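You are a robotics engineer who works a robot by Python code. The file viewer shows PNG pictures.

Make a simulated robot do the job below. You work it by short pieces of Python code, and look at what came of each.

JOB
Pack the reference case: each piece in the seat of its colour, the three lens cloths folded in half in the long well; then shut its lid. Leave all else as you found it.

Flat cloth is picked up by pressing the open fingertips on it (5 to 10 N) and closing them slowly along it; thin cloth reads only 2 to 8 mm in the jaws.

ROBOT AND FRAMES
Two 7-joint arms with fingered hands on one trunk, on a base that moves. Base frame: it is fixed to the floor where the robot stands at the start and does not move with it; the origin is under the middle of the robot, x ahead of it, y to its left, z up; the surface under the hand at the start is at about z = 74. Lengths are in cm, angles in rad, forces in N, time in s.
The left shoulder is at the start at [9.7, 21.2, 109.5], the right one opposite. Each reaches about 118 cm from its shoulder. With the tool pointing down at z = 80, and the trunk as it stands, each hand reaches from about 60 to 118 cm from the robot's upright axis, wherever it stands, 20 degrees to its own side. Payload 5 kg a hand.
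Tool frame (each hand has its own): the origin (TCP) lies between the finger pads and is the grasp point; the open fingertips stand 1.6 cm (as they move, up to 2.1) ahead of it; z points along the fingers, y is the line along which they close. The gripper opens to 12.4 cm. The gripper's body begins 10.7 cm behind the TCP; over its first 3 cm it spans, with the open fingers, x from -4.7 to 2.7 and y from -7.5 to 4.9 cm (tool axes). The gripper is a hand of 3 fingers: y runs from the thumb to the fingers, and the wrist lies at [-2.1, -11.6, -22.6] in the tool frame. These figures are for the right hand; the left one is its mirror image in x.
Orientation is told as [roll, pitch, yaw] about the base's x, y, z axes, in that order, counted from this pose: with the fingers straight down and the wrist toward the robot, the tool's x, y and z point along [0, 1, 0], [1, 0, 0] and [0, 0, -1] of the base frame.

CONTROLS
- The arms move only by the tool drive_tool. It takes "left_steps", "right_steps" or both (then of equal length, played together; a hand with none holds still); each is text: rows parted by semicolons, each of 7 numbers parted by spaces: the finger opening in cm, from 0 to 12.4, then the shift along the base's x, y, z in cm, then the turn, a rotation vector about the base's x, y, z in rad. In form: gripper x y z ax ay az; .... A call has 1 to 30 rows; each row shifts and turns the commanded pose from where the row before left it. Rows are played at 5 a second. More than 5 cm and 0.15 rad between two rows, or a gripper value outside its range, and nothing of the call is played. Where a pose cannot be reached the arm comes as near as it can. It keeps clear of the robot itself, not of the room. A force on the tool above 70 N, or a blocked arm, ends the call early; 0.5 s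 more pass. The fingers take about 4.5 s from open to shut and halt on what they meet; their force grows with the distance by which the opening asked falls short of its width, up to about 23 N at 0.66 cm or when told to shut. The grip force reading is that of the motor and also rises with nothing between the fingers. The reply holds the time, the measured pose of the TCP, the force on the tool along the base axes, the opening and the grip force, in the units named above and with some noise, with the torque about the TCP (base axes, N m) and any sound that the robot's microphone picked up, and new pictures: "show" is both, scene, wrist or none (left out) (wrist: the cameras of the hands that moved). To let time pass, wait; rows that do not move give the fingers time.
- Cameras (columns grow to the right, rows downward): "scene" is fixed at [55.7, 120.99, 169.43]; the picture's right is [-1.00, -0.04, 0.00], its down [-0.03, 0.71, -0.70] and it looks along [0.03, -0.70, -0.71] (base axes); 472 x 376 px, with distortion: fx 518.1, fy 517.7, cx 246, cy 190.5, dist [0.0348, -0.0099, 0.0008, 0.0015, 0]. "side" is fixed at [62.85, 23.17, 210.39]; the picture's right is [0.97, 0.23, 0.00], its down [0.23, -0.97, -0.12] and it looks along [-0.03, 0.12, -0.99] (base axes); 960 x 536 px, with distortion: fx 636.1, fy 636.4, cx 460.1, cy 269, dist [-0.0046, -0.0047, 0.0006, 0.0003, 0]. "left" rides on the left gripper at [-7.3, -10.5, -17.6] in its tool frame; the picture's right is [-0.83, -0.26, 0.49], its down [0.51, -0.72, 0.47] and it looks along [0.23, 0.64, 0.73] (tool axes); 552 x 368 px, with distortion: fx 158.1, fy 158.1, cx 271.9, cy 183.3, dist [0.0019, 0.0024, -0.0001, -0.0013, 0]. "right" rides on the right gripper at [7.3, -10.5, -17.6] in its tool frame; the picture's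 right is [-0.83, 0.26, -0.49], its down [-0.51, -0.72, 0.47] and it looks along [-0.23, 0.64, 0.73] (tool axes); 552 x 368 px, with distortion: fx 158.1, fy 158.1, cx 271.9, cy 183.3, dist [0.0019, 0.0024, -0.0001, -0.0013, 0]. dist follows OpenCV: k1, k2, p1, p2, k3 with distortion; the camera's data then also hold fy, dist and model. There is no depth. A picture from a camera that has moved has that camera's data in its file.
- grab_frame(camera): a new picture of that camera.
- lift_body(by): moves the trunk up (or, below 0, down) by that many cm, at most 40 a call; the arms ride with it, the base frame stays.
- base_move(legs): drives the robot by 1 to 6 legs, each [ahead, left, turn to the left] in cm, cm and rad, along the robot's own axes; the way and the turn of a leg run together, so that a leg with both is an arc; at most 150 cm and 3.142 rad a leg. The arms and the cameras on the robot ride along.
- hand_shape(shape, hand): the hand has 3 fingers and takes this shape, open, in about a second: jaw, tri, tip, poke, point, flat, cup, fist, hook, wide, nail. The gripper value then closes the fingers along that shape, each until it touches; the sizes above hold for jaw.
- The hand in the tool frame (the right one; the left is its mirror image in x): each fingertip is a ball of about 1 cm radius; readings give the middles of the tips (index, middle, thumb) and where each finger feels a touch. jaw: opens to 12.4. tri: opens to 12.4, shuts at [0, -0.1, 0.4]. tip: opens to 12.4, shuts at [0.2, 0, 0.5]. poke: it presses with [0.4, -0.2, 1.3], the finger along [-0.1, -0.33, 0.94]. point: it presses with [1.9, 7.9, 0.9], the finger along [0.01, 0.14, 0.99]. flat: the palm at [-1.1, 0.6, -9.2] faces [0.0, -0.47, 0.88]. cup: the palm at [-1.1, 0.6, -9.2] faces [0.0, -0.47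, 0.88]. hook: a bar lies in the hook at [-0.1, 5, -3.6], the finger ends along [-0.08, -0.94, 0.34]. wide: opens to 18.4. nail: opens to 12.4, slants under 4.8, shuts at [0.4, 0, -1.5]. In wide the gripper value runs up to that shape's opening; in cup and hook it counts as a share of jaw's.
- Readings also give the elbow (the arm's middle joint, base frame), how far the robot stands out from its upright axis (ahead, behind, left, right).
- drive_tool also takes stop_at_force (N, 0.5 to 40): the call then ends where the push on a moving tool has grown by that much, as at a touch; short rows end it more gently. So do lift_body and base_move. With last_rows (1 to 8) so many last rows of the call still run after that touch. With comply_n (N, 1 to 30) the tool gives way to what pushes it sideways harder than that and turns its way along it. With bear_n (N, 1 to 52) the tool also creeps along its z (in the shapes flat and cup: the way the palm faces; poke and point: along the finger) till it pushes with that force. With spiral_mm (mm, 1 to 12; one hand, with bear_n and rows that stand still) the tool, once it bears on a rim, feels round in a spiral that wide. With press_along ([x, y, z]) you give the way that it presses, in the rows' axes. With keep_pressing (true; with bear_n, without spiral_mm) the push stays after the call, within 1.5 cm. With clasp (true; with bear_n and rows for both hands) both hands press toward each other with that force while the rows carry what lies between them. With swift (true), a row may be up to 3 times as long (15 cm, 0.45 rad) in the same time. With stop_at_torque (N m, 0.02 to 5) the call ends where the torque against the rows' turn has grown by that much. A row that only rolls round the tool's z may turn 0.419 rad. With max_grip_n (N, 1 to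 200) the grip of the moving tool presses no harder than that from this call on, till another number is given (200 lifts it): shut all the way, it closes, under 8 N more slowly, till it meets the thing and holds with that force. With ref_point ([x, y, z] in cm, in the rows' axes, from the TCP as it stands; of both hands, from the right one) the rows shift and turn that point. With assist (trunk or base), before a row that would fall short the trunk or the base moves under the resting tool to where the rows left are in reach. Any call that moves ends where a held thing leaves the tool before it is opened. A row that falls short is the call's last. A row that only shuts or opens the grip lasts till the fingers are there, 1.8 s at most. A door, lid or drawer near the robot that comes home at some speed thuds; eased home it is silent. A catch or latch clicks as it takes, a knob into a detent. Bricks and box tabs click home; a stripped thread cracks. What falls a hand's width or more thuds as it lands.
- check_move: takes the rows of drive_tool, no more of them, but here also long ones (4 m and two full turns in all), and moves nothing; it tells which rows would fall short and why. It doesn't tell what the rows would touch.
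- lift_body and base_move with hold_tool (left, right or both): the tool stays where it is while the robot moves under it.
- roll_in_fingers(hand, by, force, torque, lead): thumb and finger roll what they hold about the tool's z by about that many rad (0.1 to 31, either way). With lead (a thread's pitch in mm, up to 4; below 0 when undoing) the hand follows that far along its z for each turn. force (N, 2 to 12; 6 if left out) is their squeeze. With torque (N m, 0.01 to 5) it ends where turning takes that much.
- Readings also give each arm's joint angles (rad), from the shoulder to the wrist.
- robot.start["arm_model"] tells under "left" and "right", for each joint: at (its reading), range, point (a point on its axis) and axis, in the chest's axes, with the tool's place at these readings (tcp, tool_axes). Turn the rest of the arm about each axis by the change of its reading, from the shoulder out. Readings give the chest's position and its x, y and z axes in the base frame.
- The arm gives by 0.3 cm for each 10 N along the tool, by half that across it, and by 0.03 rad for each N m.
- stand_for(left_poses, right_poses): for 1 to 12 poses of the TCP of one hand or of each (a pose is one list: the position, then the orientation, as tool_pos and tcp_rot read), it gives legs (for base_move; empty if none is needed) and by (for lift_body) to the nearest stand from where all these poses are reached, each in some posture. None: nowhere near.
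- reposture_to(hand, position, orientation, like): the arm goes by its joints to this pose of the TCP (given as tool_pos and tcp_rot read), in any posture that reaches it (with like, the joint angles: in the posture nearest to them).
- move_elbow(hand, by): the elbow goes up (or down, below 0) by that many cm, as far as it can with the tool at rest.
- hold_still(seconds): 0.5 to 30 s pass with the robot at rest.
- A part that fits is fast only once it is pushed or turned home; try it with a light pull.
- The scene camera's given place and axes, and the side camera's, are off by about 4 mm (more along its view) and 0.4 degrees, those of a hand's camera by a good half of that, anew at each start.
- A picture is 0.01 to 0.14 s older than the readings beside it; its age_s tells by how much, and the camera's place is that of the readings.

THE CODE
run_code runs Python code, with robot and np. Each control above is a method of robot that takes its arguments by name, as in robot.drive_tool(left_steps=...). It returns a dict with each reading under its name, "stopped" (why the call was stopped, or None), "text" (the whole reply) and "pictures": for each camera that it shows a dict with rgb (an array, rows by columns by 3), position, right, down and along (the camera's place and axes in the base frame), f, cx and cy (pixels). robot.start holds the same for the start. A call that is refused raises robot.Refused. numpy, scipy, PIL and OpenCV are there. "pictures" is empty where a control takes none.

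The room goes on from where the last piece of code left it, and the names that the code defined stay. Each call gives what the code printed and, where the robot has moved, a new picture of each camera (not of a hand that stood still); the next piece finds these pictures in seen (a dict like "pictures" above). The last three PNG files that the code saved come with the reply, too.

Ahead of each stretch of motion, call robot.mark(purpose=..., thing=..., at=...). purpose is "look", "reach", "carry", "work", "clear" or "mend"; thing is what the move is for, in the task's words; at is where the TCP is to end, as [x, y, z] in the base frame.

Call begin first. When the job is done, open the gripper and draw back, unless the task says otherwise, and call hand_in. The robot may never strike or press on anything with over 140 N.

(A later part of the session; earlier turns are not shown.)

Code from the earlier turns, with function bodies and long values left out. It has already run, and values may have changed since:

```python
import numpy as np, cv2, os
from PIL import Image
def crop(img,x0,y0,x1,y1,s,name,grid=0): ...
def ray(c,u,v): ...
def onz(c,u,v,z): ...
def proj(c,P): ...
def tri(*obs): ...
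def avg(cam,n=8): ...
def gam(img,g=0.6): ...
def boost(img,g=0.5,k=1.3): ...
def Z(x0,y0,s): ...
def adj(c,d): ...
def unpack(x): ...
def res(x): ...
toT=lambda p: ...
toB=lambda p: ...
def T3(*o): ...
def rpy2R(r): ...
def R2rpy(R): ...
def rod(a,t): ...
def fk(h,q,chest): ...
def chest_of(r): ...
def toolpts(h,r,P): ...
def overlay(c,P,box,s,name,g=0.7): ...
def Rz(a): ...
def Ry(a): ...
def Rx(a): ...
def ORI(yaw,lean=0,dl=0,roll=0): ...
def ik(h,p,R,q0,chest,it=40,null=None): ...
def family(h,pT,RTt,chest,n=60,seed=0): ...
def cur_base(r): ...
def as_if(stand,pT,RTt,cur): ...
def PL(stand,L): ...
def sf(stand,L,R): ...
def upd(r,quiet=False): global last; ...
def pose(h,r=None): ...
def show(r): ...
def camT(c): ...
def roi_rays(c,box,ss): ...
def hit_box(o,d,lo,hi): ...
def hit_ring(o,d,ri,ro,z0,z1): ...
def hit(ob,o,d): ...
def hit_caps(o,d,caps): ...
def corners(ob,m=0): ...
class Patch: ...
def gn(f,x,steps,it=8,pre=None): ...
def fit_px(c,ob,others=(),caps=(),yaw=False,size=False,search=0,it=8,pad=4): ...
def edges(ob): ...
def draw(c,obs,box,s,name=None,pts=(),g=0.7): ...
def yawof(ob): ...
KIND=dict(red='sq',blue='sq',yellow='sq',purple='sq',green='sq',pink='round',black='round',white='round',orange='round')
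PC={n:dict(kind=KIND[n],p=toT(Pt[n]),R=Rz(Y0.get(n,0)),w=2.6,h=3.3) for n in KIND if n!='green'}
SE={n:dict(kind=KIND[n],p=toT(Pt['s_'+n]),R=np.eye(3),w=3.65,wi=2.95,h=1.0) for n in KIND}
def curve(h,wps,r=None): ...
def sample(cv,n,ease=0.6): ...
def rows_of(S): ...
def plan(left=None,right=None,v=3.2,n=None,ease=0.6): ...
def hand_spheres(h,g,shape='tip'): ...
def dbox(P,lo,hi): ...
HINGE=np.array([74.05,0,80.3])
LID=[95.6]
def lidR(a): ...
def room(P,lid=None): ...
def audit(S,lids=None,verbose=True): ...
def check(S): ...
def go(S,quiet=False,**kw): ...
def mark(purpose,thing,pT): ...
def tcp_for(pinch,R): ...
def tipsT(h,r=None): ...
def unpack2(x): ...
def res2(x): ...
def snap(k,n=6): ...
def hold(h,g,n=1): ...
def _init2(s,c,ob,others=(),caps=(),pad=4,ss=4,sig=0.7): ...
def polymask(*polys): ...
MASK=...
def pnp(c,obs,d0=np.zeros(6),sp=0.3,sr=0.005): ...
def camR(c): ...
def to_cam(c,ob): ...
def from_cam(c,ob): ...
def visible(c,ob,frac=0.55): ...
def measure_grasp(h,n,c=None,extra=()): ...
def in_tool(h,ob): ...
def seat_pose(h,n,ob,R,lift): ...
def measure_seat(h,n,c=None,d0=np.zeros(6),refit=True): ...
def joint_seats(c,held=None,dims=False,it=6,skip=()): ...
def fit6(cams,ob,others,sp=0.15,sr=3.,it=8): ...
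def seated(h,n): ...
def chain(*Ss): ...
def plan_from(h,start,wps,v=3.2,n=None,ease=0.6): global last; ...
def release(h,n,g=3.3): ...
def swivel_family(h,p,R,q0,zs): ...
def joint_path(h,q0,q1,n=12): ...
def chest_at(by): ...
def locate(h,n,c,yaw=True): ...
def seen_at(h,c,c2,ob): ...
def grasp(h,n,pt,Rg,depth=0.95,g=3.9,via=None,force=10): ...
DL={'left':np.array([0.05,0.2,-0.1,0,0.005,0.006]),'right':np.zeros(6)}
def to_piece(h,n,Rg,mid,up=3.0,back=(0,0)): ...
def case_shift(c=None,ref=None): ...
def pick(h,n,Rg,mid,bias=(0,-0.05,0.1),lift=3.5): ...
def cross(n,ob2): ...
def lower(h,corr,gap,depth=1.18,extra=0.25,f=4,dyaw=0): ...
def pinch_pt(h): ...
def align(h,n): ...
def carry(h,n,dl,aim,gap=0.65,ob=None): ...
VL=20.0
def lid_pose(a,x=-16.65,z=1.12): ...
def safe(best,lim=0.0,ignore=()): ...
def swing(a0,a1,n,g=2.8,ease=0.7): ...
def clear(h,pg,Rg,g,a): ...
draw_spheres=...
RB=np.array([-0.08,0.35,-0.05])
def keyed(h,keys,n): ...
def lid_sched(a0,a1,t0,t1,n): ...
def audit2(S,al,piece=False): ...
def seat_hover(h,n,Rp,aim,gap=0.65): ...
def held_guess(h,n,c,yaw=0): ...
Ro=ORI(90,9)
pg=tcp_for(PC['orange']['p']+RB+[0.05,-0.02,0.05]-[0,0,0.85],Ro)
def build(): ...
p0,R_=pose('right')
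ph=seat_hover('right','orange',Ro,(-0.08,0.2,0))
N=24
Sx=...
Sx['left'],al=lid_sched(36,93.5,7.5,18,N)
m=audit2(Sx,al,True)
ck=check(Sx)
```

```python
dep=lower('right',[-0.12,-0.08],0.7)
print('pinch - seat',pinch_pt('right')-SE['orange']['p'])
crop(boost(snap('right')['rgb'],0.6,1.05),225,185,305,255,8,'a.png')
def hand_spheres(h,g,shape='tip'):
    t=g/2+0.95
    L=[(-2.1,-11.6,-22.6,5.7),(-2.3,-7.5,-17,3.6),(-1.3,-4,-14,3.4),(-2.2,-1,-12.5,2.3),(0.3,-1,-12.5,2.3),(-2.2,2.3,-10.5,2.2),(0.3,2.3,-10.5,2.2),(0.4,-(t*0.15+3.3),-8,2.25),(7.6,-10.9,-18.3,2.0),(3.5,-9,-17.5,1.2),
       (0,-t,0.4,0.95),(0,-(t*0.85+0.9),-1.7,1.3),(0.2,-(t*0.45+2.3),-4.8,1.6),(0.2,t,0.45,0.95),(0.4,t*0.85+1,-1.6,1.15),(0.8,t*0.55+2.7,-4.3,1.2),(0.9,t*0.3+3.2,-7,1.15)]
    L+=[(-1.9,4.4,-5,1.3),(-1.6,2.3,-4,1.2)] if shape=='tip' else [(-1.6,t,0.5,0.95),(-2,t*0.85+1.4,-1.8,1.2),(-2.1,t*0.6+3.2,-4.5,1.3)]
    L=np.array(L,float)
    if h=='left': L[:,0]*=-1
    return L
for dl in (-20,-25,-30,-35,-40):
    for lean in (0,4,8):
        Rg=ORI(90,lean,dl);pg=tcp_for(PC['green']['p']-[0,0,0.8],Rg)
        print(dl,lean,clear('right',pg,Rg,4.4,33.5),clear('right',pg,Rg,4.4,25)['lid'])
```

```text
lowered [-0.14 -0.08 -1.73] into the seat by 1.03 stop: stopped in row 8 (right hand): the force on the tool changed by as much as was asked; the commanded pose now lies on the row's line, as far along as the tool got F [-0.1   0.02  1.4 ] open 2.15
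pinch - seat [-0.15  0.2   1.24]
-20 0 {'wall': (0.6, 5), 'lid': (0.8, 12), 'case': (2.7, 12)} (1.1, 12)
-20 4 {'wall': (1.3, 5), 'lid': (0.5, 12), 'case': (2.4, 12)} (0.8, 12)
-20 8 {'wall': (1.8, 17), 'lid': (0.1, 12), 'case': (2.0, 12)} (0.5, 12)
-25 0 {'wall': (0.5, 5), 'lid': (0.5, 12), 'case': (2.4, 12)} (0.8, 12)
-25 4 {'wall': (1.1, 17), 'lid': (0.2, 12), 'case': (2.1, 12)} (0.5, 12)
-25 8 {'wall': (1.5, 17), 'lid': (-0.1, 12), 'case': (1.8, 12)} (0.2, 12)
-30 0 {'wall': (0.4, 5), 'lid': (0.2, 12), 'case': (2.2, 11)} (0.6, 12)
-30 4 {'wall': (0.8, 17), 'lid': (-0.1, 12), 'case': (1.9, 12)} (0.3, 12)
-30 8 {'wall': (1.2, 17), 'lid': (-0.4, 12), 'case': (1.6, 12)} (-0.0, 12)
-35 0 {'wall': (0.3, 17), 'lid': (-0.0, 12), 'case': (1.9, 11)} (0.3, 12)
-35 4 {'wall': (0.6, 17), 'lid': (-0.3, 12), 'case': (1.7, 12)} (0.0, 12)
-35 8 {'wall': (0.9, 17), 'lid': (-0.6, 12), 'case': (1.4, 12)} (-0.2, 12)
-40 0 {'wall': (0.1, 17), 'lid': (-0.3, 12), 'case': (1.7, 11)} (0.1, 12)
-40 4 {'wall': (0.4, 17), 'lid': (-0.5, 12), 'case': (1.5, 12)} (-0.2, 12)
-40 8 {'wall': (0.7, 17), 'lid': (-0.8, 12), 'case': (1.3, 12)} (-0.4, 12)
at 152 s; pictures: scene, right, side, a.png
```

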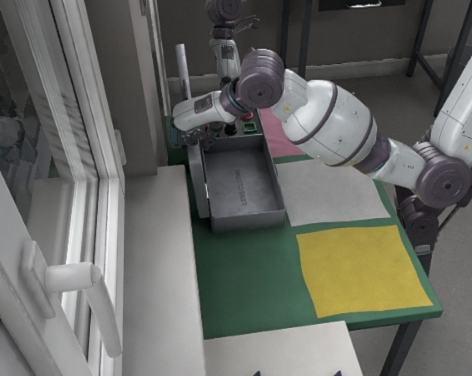

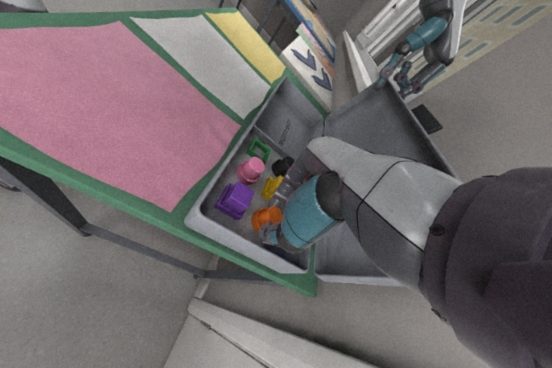

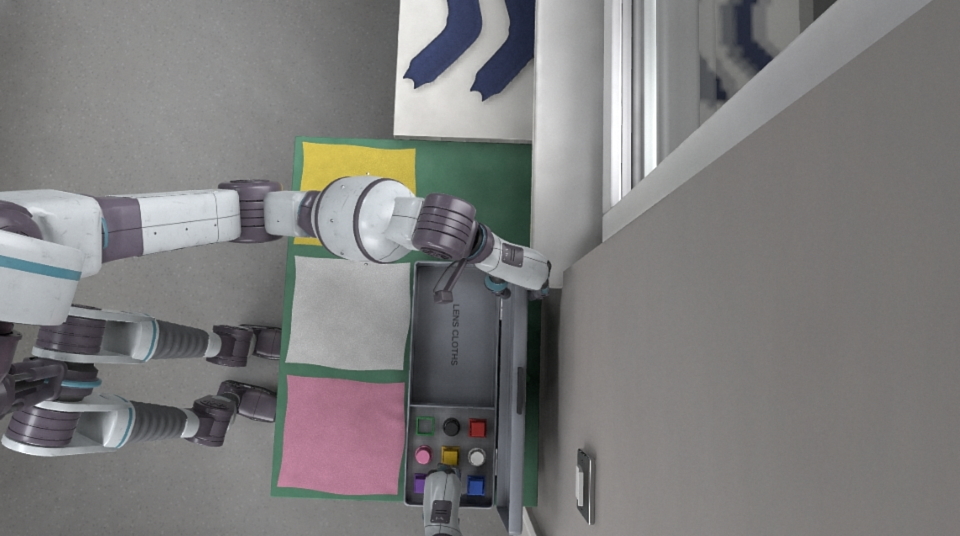

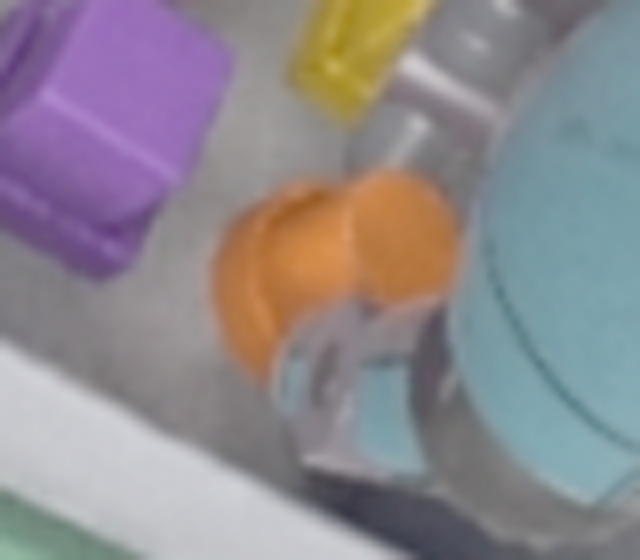

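```python
def lid_pose(a,x=-16.65,z=1.12):
    beta=np.interp(a,[29,36,95],[-13,-10,9])
    return HINGE+Ry(a)@np.array([x,0,z])+[0,VL,0],ORI(0,90-a+beta,0,-15)
p0,R_=pose('right');Rg=ORI(90,1.5,-30);pg=tcp_for(PC['green']['p']+RB+[0.05,-0.03,0.05]-[0,0,0.85],Rg);N=27
def build():
    Sx={'right':keyed('right',[(2,p0+[0,0,3.2],None,3.4),(4,(65.5,-20,86),None,3.8),(7,(67,-28.8,86.5),None,4.2),(11,(73,-29.5,87),None,4.4),(15,(77.8,-24,87),ORI(90,8,-5),4.5),(22,pg+[0,-2.5,7.5],Rg,4.5),(N,pg+[0,0,3.0],Rg,4.5)],N)}
    Sx['left'],al=lid_sched(93.5,29,6,17,N);return Sx,al
Sx,al=build();m=audit2(Sx,al);ck=check(Sx)
if m>0.6 and ck['text'].startswith('every row'):
    release('right','orange');p0,R_=pose('right');Sx,al=build()
    mark('reach','green piece',pg);r=go(Sx);LID[0]=26.5;print(pose('right')[0]-pg)
    c=snap('right',10);draw(c,[PC['green']],(225,170,305,270),8,'a.png',tipsT('right'),g=0.55)
    draw_spheres(snap('scene',12),'right',(150,70,250,190),8,'b.png');draw_spheres(snap('side',12),'right',(470,330,570,430),8,'c.png')
```

```text
right 27 rows; ik err 0.00 end q [ 1.59  0.07 -2.02  1.01  1.96 -0.46 -0.52] end elbow [ 44.37 -30.47 123.77] min elbow z 123 {'wall': (0.7, 27, 17), 'table': (4.7, 27, 13), 'case': (0.4, 0, 13), 'lid': (0.9, 26, 11)}
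left 27 rows; ik err 0.00 end q [-0.2   0.23  0.17  2.14  0.44 -0.23  0.02] end elbow [-7.17 34.53 91.6 ] min elbow z 89 {'wall': (3.0, 0, 17), 'sill': (3.7, 0, 13), 'lid': (-0.5, 6, 10)}
  right/lid [(0.9, 26, 11), (0.8, 26, 11)] rows ok [np.False_, np.True_]
check: every row is in reach
left fingertips at the last pose, as now bent (base frame): [[57.0, 31.2, 90.8], [50.6, 33.0, 92.5], [53.7, 30.8, 87.4]]
right fingertips at the last pose, as now bent (base frame): [[76.9, 21.9, 79.5], [77.4, 19.5, 87.2], [75.8, 18.0, 79.8]]
t 158.7 stopped: None chest [0.85, 0.0, 135.7]
  left T [60.03 20.03 89.37] z [ 0.72 -0.26 -0.64] y [0.67 0.   0.74] F [-0.5, -0.1, -1.7] open 2.82 grip 0.1 elbowT [-7.16 34.92 91.69] q [-0.206, 0.236, 0.169, 2.136, 0.435, -0.22, 0.031]
  right T [78.92  5.15 80.04] z [ 0.01 -0.02 -1.  ] y [ 0.5   0.87 -0.01] F [-0.1, -0.2, 0.2] open 4.42 grip 0.1 elbowT [ 44.32 -30.24 123.51] q [1.587, 0.068, -2.007, 1.005, 1.934, -0.473, -0.506]
  extra {'left_touch': [None, None, [-0.1, -1.94, -0.66]], "left joints allow a turn about the tool's z of": [1.396, -0.175], "right joints allow a turn about the tool's z of": [0.0, -0.698], 'stops so far': 1}
[0.01 0.06 2.94]
at 159 s; pictures: scene, right, left, side, a.png, b.png, c.png
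```

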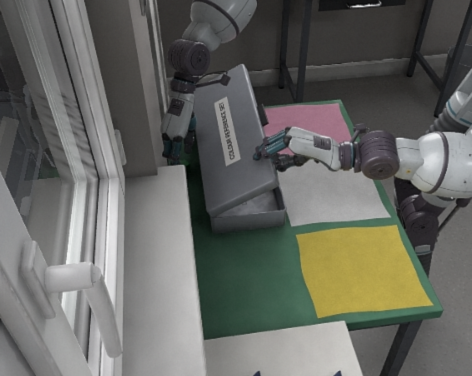

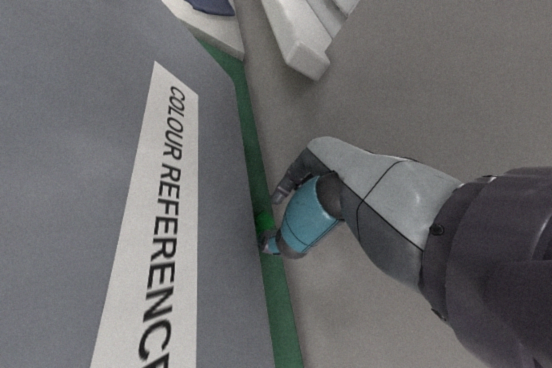

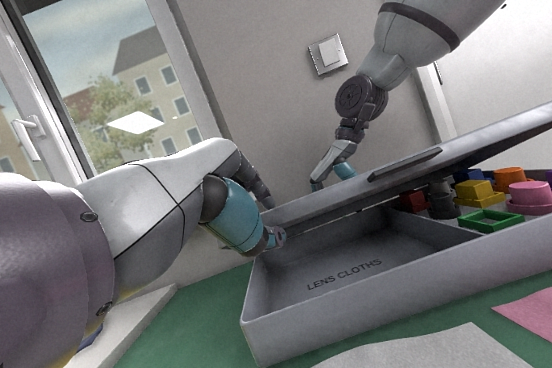

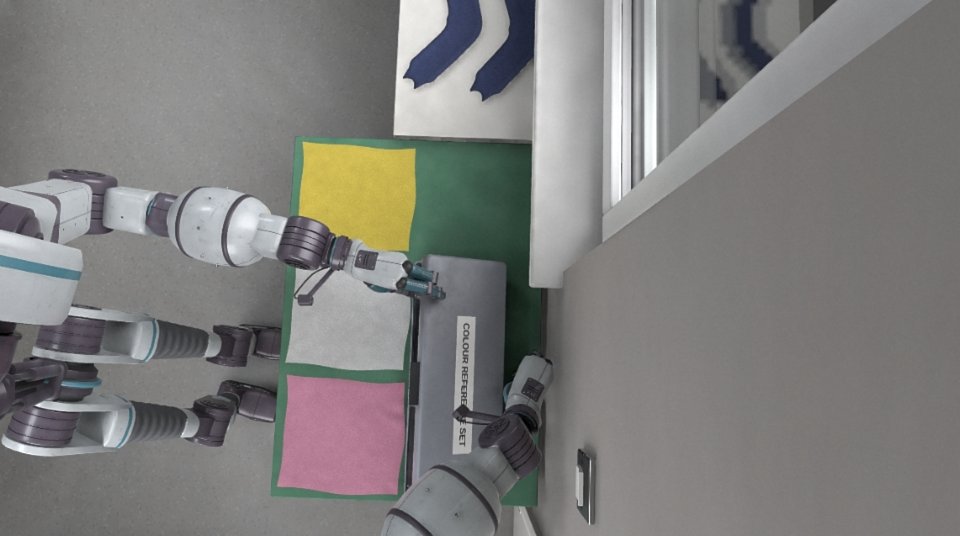

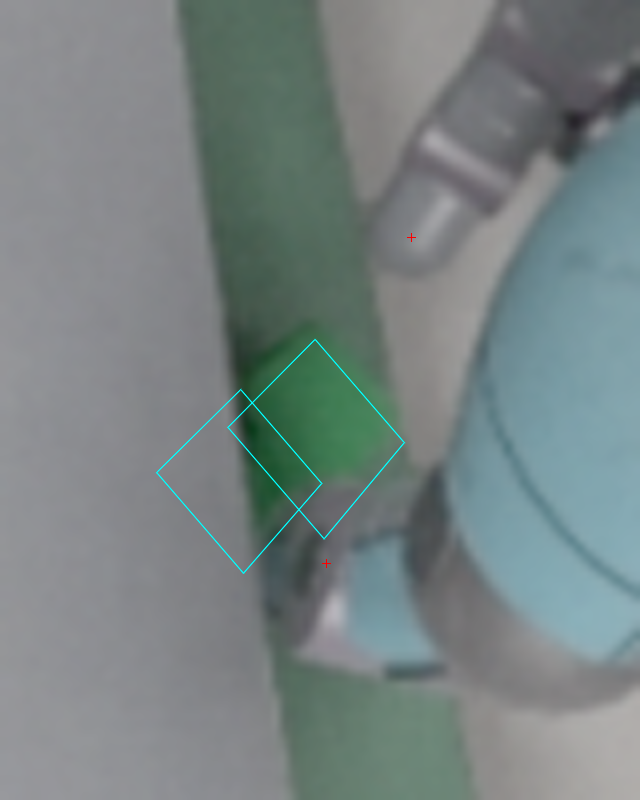

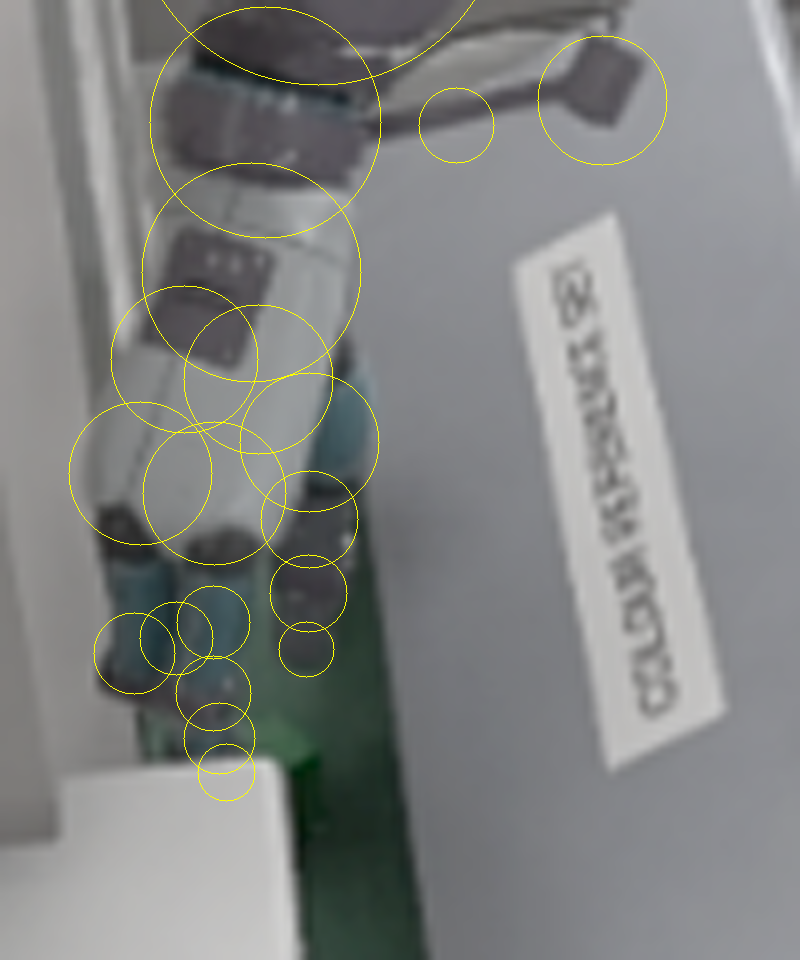

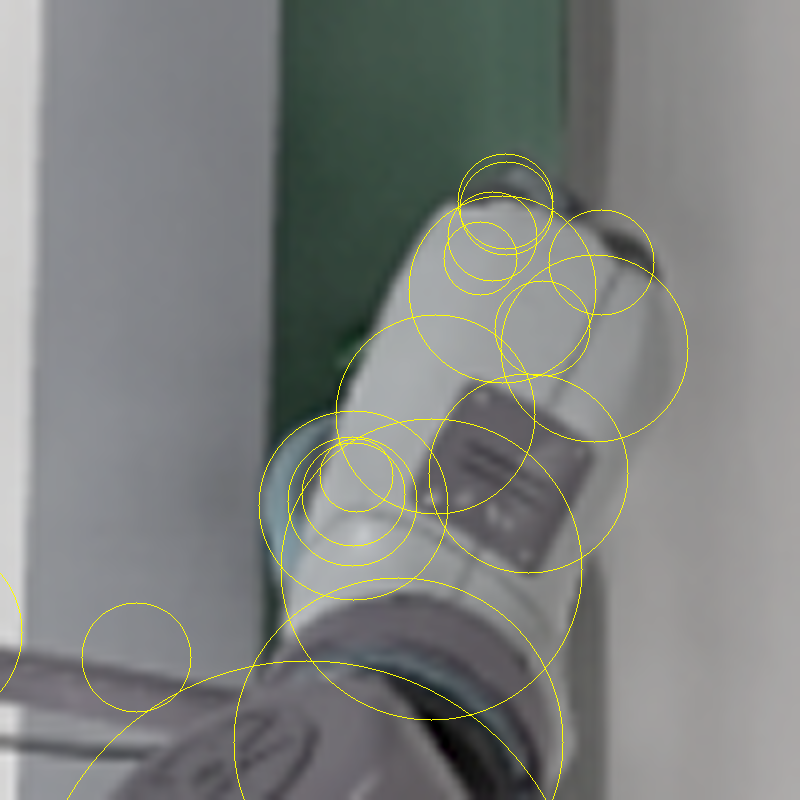

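```python
Sx=plan(right=[(pg+[0,-0.03,0],Rg,4.2)],n=6);r=go(Sx,quiet=True,stop_at_force=4);print(r['stopped'],pose('right')[0]-pg,r['right_contact_force'])
if not r['stopped']:
    r=go(hold('right',0.0,2),max_grip_n=9);print(r['right_fingertips'])
c=snap('right',10);c['mask']=MASK['right'];ca=adj(c,DL['right'])
Image.fromarray(np.concatenate([draw(ca,[PC['green']],(245,185,305,250),10,None,tipsT('right'),g=0.45),draw(ca,[],(245,185,305,250),10,None,g=0.45)],1)).save('a.png')
```

```text
None [ 0.02 -0.05  0.06] [-0.4, 0.0, 0.4]
t 162.2 stopped: None chest [0.86, 0.0, 135.68]
  left T [59.98 20.05 89.31] z [ 0.72 -0.26 -0.64] y [0.67 0.   0.74] F [-0.6, -0.2, -1.5] open 2.78 grip 0.1 elbowT [-7.16 34.92 91.69] q [-0.206, 0.236, 0.169, 2.136, 0.435, -0.22, 0.031]
  right T [78.93  5.04 77.15] z [ 0.03 -0.01 -1.  ] y [0.5  0.86 0.  ] F [-0.4, 0.1, 0.3] open 2.57 grip 8.9 elbowT [ 43.84 -29.63 121.3 ] q [1.539, 0.058, -2.002, 0.956, 1.953, -0.45, -0.567]
  extra {'left_mean force': [-0.48, -0.07, -1.56], 'left_touch': [None, None, [-0.14, -1.91, -0.62]], 'right_mean force': [-0.59, -0.08, 0.44], 'right_touch': [[0.34, 1.31, 0.43], None, [-0.29, -1.42, 0.29]], "right joints allow a turn about the tool's z of": [0.0, -0.698], 'stops so far': 1}
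[[0.19, 2.08, 0.46], [-1.18, -0.52, -6.65], [-0.03, -2.3, 0.29]]
at 162 s; pictures: scene, right, side, a.png
```

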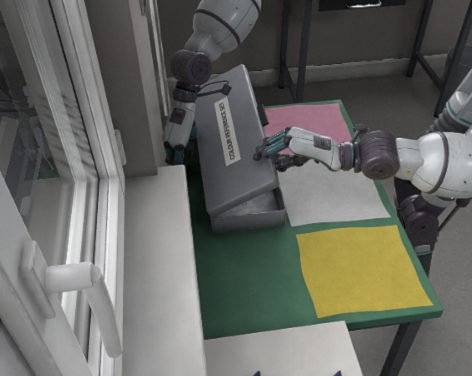

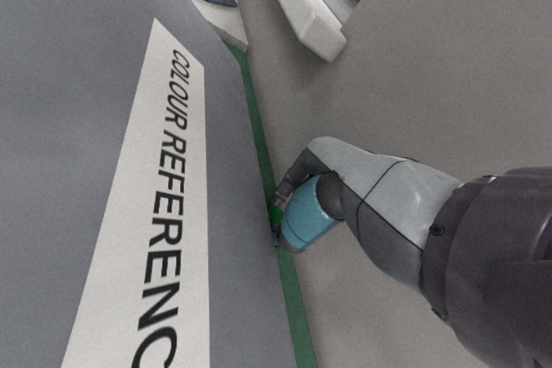

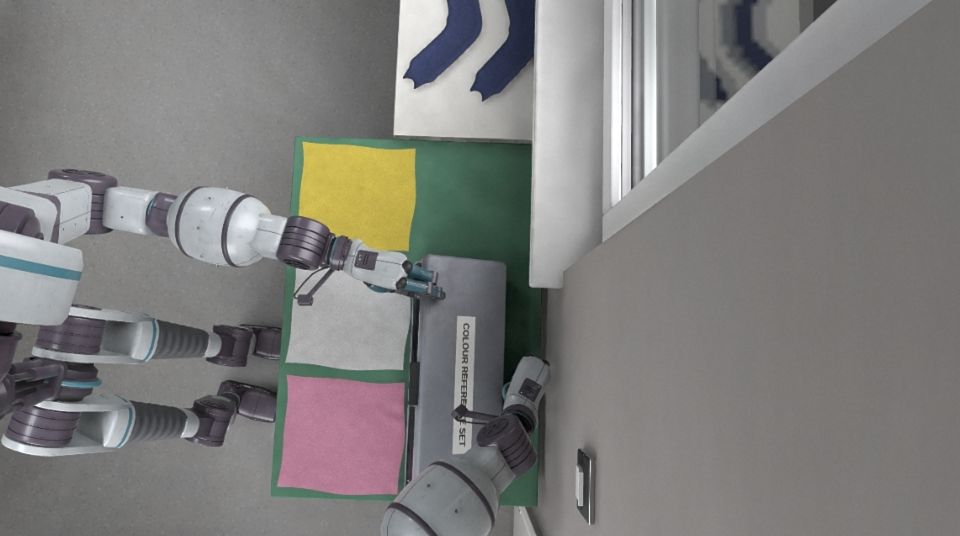

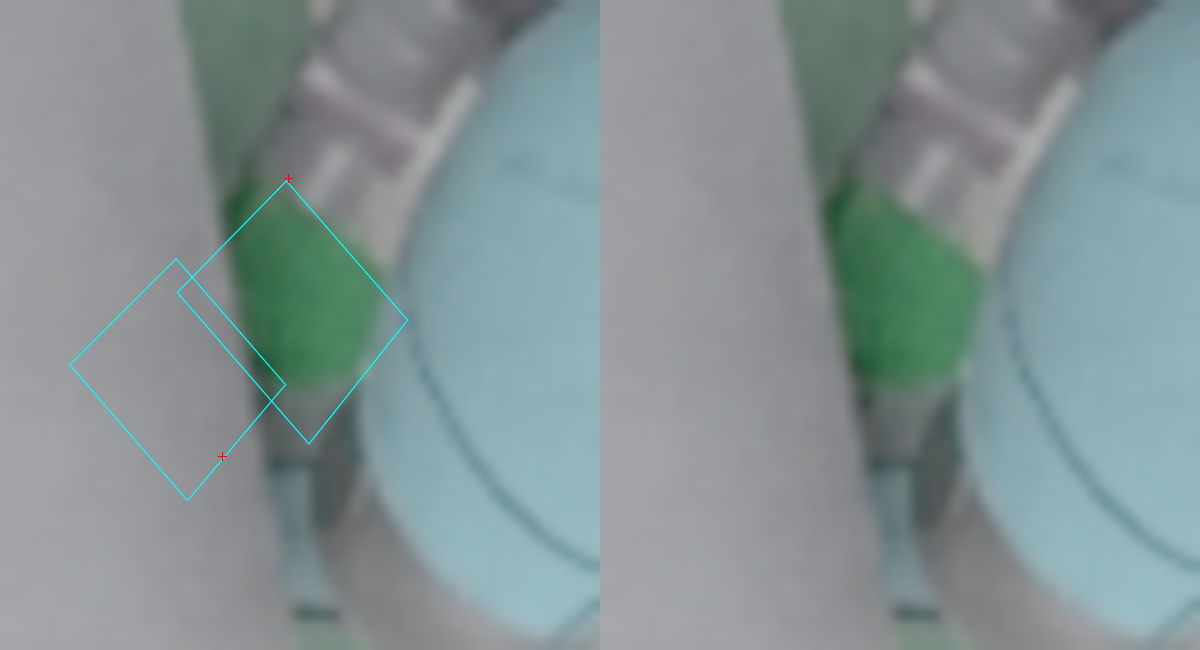

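```python
ca['mask']=MASK['right']|polymask([(0,0),(245,0),(268,206),(274,238),(285,368),(0,368)])
f=fit_px(ca,dict(PC['green'],R=Rz(48)),yaw=True,pad=2);yg=yawof(f)%90;print('green yaw',yg,f['p']-PC['green']['p'],f['err'])
yg=0.5*(yg+48) if abs(yg-48)<8 else 48
p0,R_=pose('right');Rp_=Rz(90.3-yg)@R_;ph=seat_hover('right','green',Rp_,(-0.1,0.22,0));N=25
Sx={'right':keyed('right',[(3,p0+[0,-0.2,5.5],None,0),(7,(75.5,1.5,95),Rz(6)@R_,0),(10,(68,-3,102.5),Rz(17)@R_,0),(14,(59.5,-5.3,101),Rz(32)@R_,0),(17,(58.7,-5.4,95.5),Rp_,0),(22,ph+[0,0,3],Rp_,0),(N,ph,Rp_,0)],N)}
Sx['left'],al=lid_sched(29,93.5,8.5,19,N)
m=audit2(Sx,al,True);ck=check(Sx)
```

```text
green yaw 50.959185648269056 [ 0.03 -0.01  0.02] 1.5213325719062365
right 25 rows; ik err 0.00 end q [ 1.6   0.45 -1.92  1.54  2.04 -0.74 -1.2 ] end elbow [ 37.77 -47.21 124.96] min elbow z 121 {'wall': (0.6, 0, 17), 'table': (1.7, 0, 13), 'case': (2.3, 25, 13), 'lid': (0.8, 0, 12)}
left 25 rows; ik err 0.00 end q [ 0.52  0.35  0.13  1.9   0.45 -1.44  0.29] end elbow [25.82 33.61 93.24] min elbow z 89 {'wall': (3.1, 19, 17), 'sill': (3.7, 19, 13), 'lid': (-0.5, 16, 10)}
  piece clearance [2. 4.]
  piece clearance [1.9 4. ]
  right/lid [(0.8, 0, 12), (0.7, 0, 12)] rows ok [np.True_, np.True_]
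check: every row is in reach
left fingertips at the last pose, as now bent (base frame): [[73.4, 34.4, 96.7], [69.6, 36.7, 101.9], [68.6, 33.6, 96.3]]
right fingertips at the last pose, as now bent (base frame): [[58.5, 8.0, 82.6], [60.6, 6.1, 89.7], [60.3, 4.1, 82.8]]
at 162 s; pictures: scene, side
```

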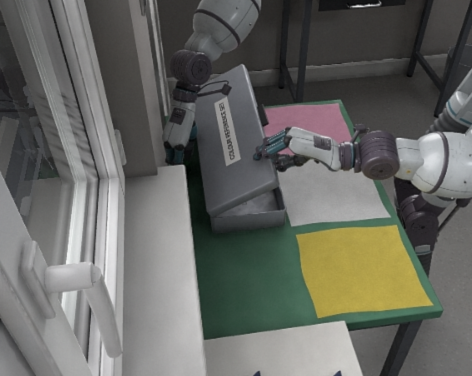

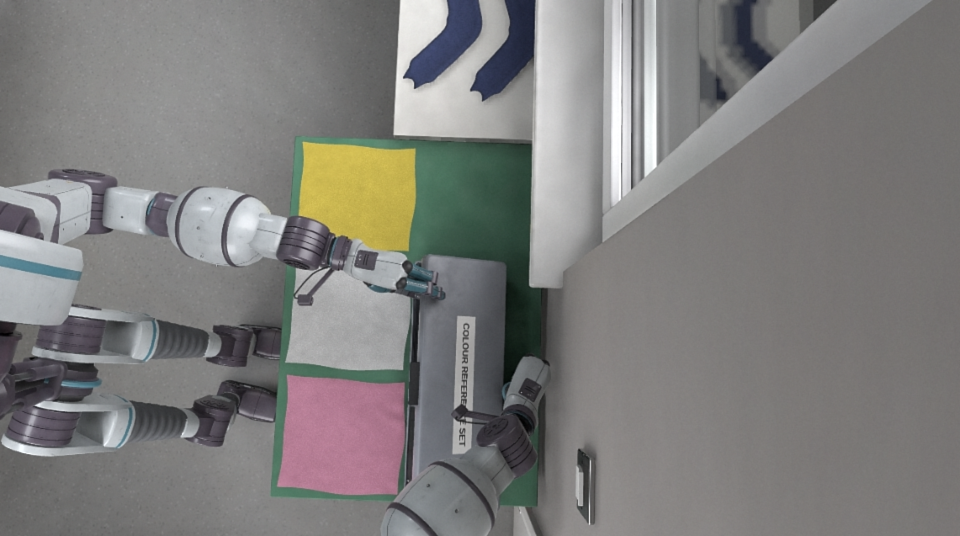

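```python
cl=[]
for i,(p,R,g) in enumerate(Sx['right']):
    sp=hand_spheres('right',2.6);P=np.r_[p+sp[:,:3]@R.T,[p-[0,0,1.6]]];rad=np.r_[sp[:,3],2.1]
    cl.append(min(float((room(P,a)['lid']-rad).min()) for a in al[max(0,i-1):i+2]))
print(np.round(cl,1))
if min(cl[7:22])>1.5:
    mark('carry','green piece',ph-[0,0,1.8]);r=go(Sx);LID[0]=94.5
    c=snap('right',10);c['mask']=MASK['right'];held_guess('right','green',c)
    cb,ob2,off=align('right','green');print(r['right_fingertips'])
    cL=snap('left',10);draw(cL,[ob2,SE['green']],(440,220,552,368),6,'c.png',g=0.55)
```

```text
[ 0.4  0.5  1.2  1.9  1.8  3.4  5.8  7.8  9.5  9.9  7.8  4.2  2.9  3.6  4.   5.   7.7 10.1 11.7 12.2 11.6 10.4  9.7  9.3  8.7  8.5]
t 167.6 stopped: None chest [0.87, -0.01, 135.69]
  left T [76.22 20.02 96.9 ] z [ 0.09 -0.25 -0.96] y [ 1.   -0.    0.09] F [1.0, -0.2, -0.4] open 2.87 grip 0.0 elbowT [25.77 35.53 93.91] q [0.515, 0.393, 0.093, 1.902, 0.464, -1.421, 0.326]
  right T [59.57 -5.26 83.11] z [ 0.03  0.01 -1.  ] y [-0.19  0.98  0.01] F [-0.4, 0.0, -0.4] open 2.29 grip 9.1 elbowT [ 37.68 -47.29 124.69] q [1.59, 0.456, -1.908, 1.538, 2.035, -0.749, -1.21]
  extra {'left_touch': [[-0.14, 1.54, 0.45], None, None], 'right_touch': [[0.29, 1.29, 0.5], None, [-0.11, -1.47, 0.36]], "left joints allow a turn about the tool's z of": [3.665, -3.84], "right joints allow a turn about the tool's z of": [0.349, -2.443], 'stops so far': 1}
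  in hand shift [0.1  0.13 0.13] 3.203047051277565
  held piece shifted by px [ 0.1  -0.13] err 3.8
  pnp [ 0.06 -0.32  0.09 -0.12  0.26 -0.3 ] res [0.54, 1.51, 0.87, 0.09, 1.21, 0.91]
  pnp [ 0.08 -0.31  0.12 -0.19  0.26 -0.26] res [0.51, 1.07, 0.81, 0.21, 1.08, 0.93, 0.34]
  foot - seat [-0.04 -0.05  0.85] yaw 2.9 axis [0. 0. 1.]
  grasp as measured: foot - seat [-0.04 -0.05  0.85]
  refit: foot - seat [-0.06 -0.04  0.85] yaw 3.8 | pinch - seat [-0.19  0.22  3.05]
[[0.19, 2.08, 0.46], [-1.18, -0.28, -7.16], [0.1, -2.32, 0.42]]
at 168 s; pictures: scene, right, left, side, a.png, b.png, c.png
```

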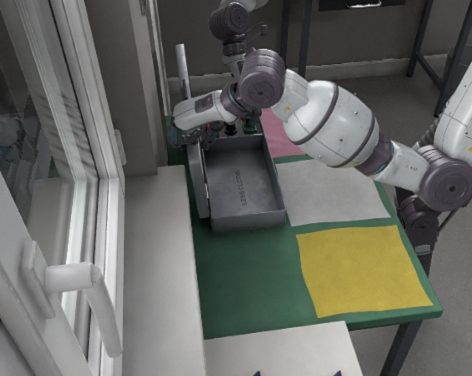

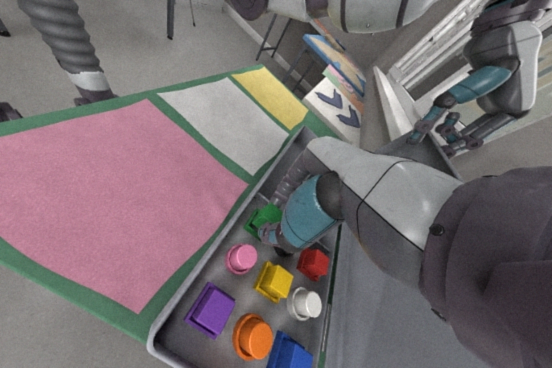

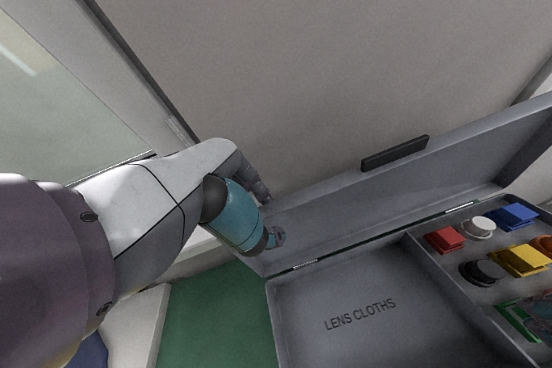

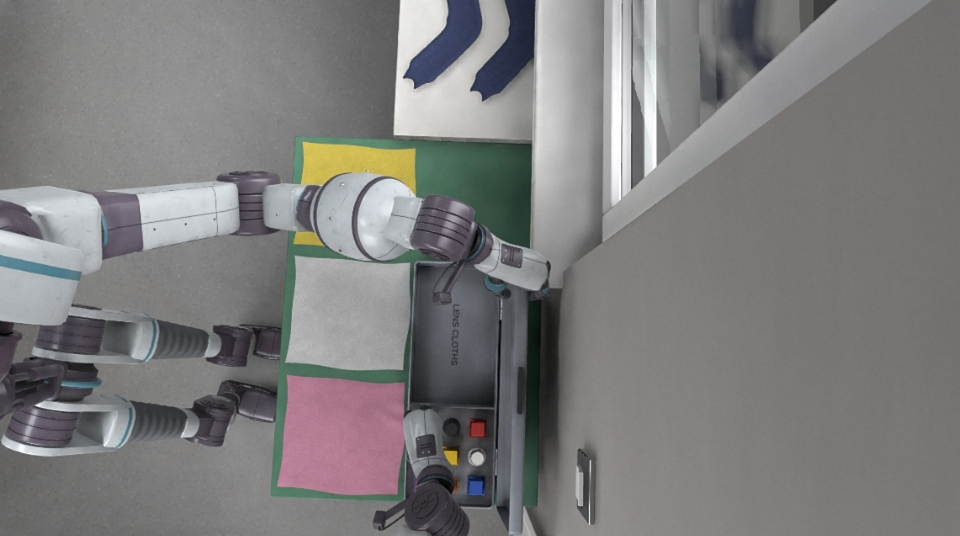

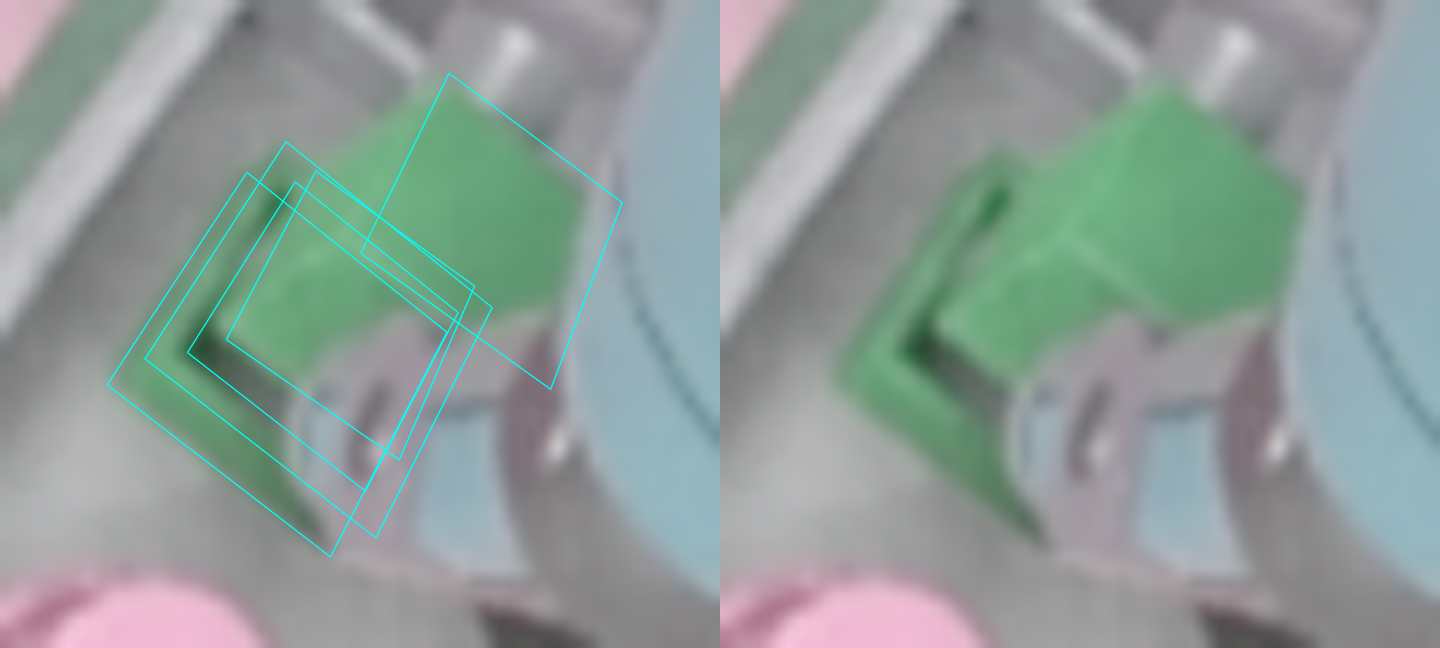

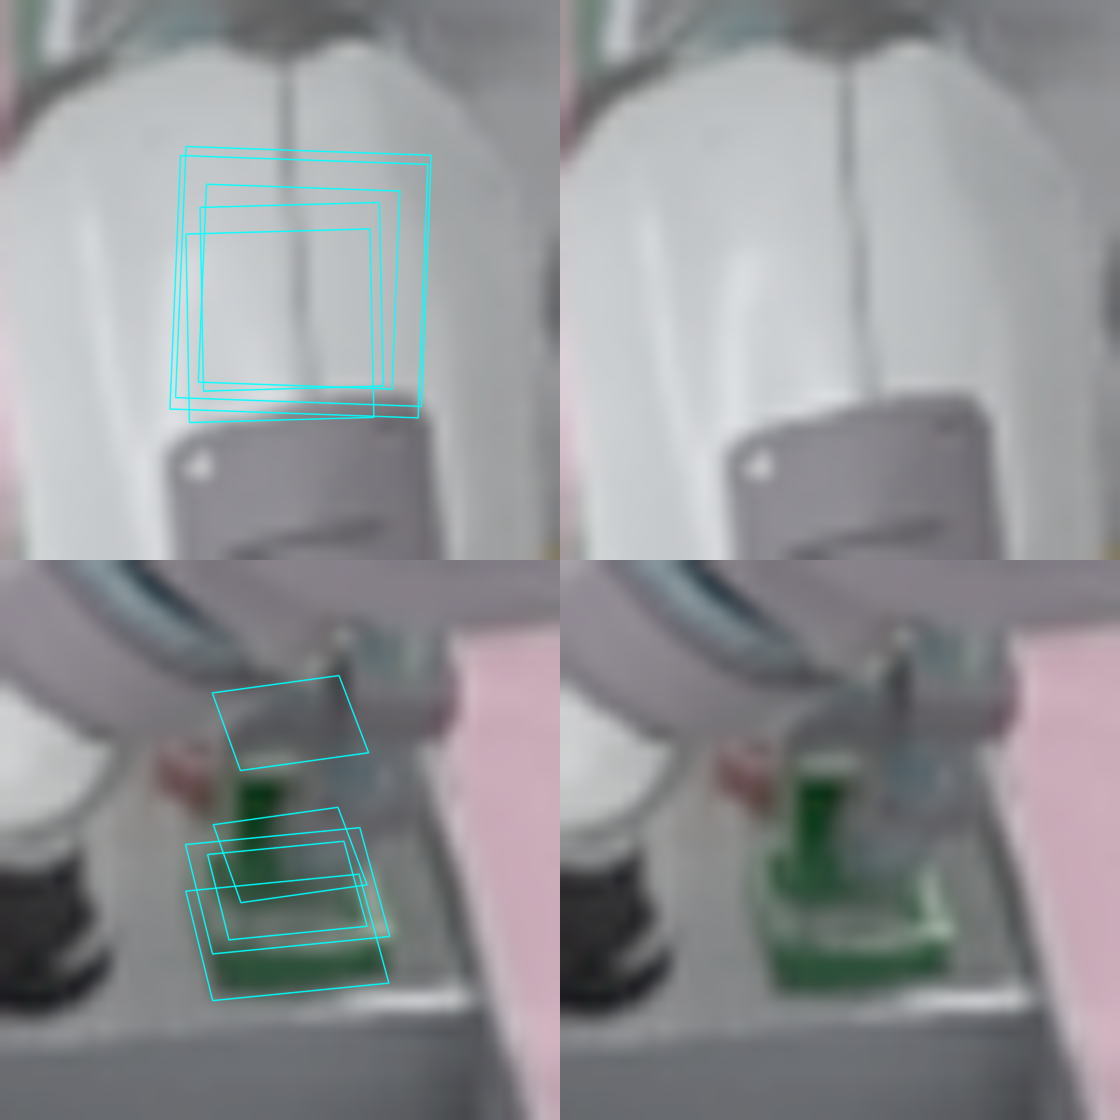

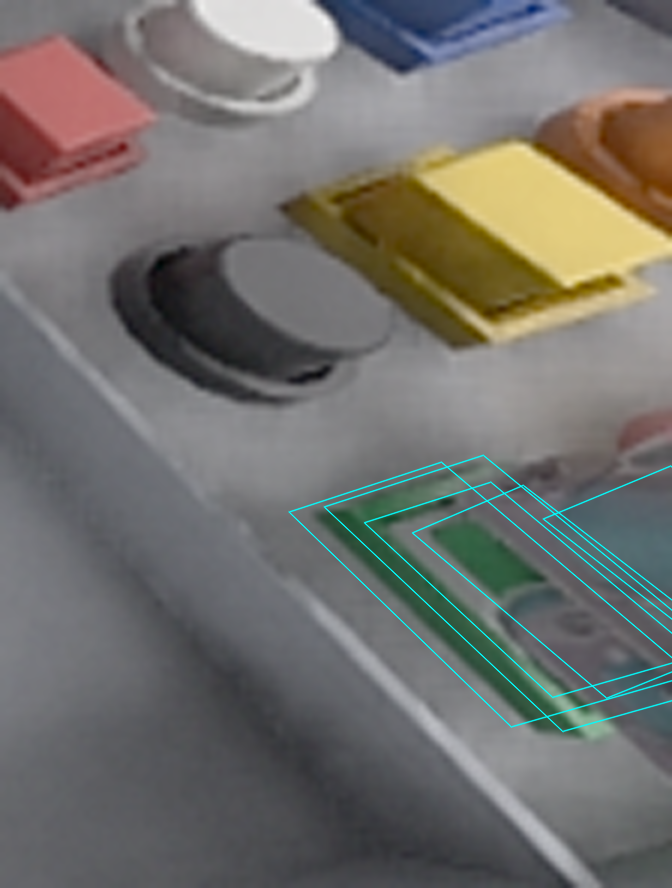

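```python
c=dict(cb,rgb=avg('right',24)['rgb'])
c['mask']=polymask([(551,130),(312,135),(303,150),(283,178),(271,200),(274,203),(283,210),(283,218),(278,222),(268,221),(259,228),(257,243),(276,246),(298,256),(360,232),(490,368),(551,368)])
def align_local(c,n,ob):
    s=fit_px(c,SE[n],[ob],pad=2,yaw=KIND[n]=='sq');print('seat shift',s['p']-SE[n]['p'],yawof(s))
    for y0 in (-2,3):
        f=fit_px(c,dict(ob,R=Rz(y0)),[s],pad=3,yaw=True,search=2,it=12);print('foot - seat',f['p']-[0,0,f['h']]-s['p'],'yaw',yawof(f),'err',f['err'])
    return s,f
s,f=align_local(c,'green',ob2)
box=(238,192,298,246)
g=c['rgb'][box[1]:box[3],box[0]:box[2]].astype(float);l=g.mean(2);l=np.clip((l-35)*3.2,0,255).astype(np.uint8)
Image.fromarray(np.concatenate([draw(c,[f,s],box,14,None,g=0.6),np.repeat(cv2.resize(l,None,fx=14,fy=14,interpolation=cv2.INTER_CUBIC)[...,None],3,2)],1)).save('a.png')
```

```text
seat shift [0.04 0.   0.01] -4.275493191834322
foot - seat [-0.12 -0.1   0.78] yaw 3.8223114738352137 err 3.7302680901928627
foot - seat [-0.12 -0.1   0.78] yaw 3.7324616986422114 err 3.751809779514641
at 168 s; pictures: a.png
```

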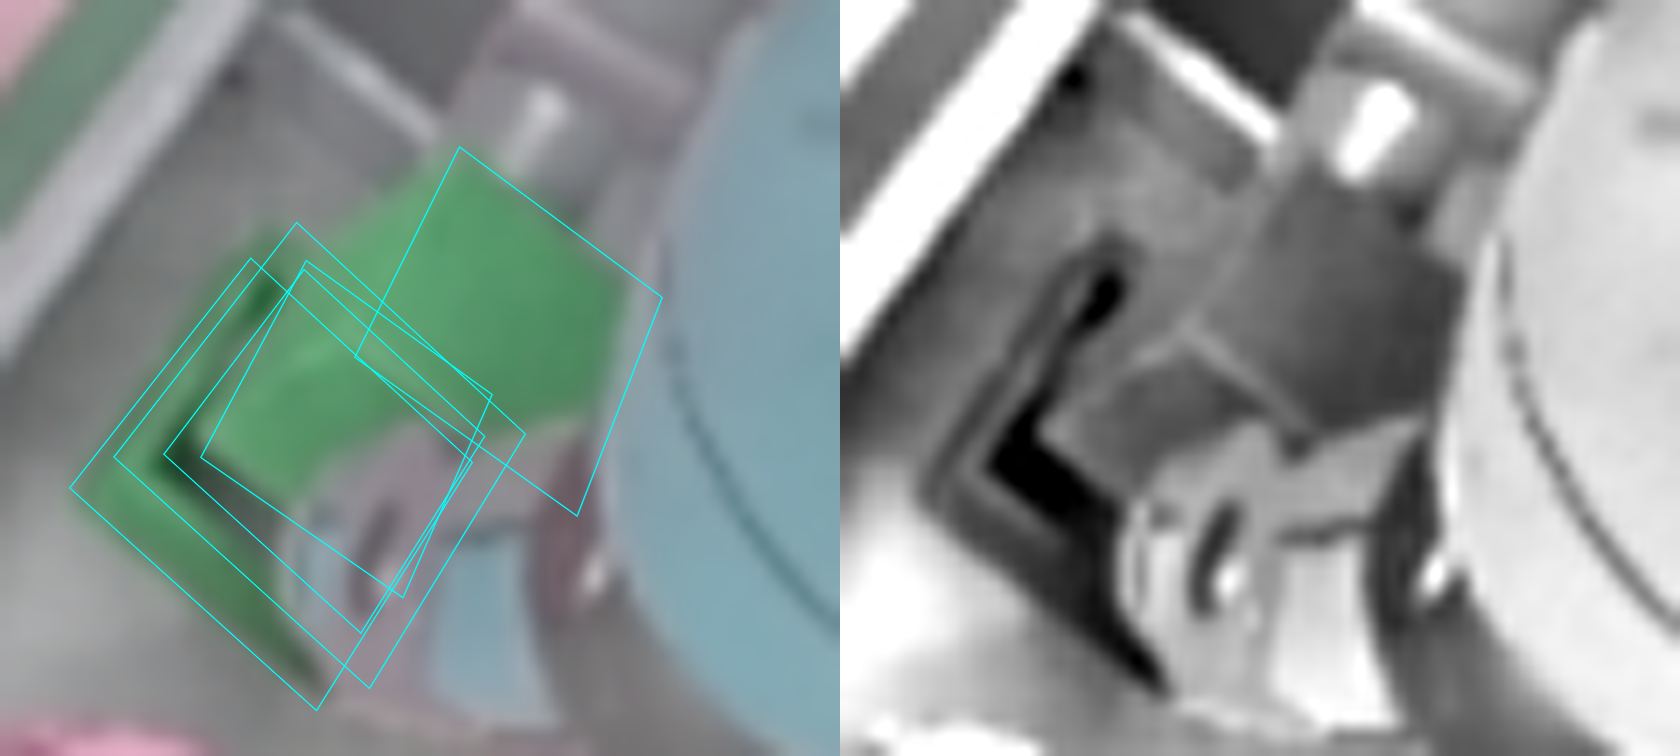

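```python
dep=lower('right',[0.11,0.0],0.72,dyaw=-1.3)
print('pinch - seat',pinch_pt('right')-SE['green']['p'])
crop(boost(snap('right')['rgb'],0.6,1.05),225,185,305,255,10,'a.png')
```

```text
lowered [ 0.09 -0.02 -1.78] into the seat by 1.06 stop: stopped in row 8 (right hand): the force on the tool changed by as much as was asked; the commanded pose now lies on the row's line, as far along as the tool got F [-0.77  0.76  0.7 ] open 2.29
pinch - seat [-0.08  0.21  1.27]
at 170 s; pictures: scene, right, side, a.png
```

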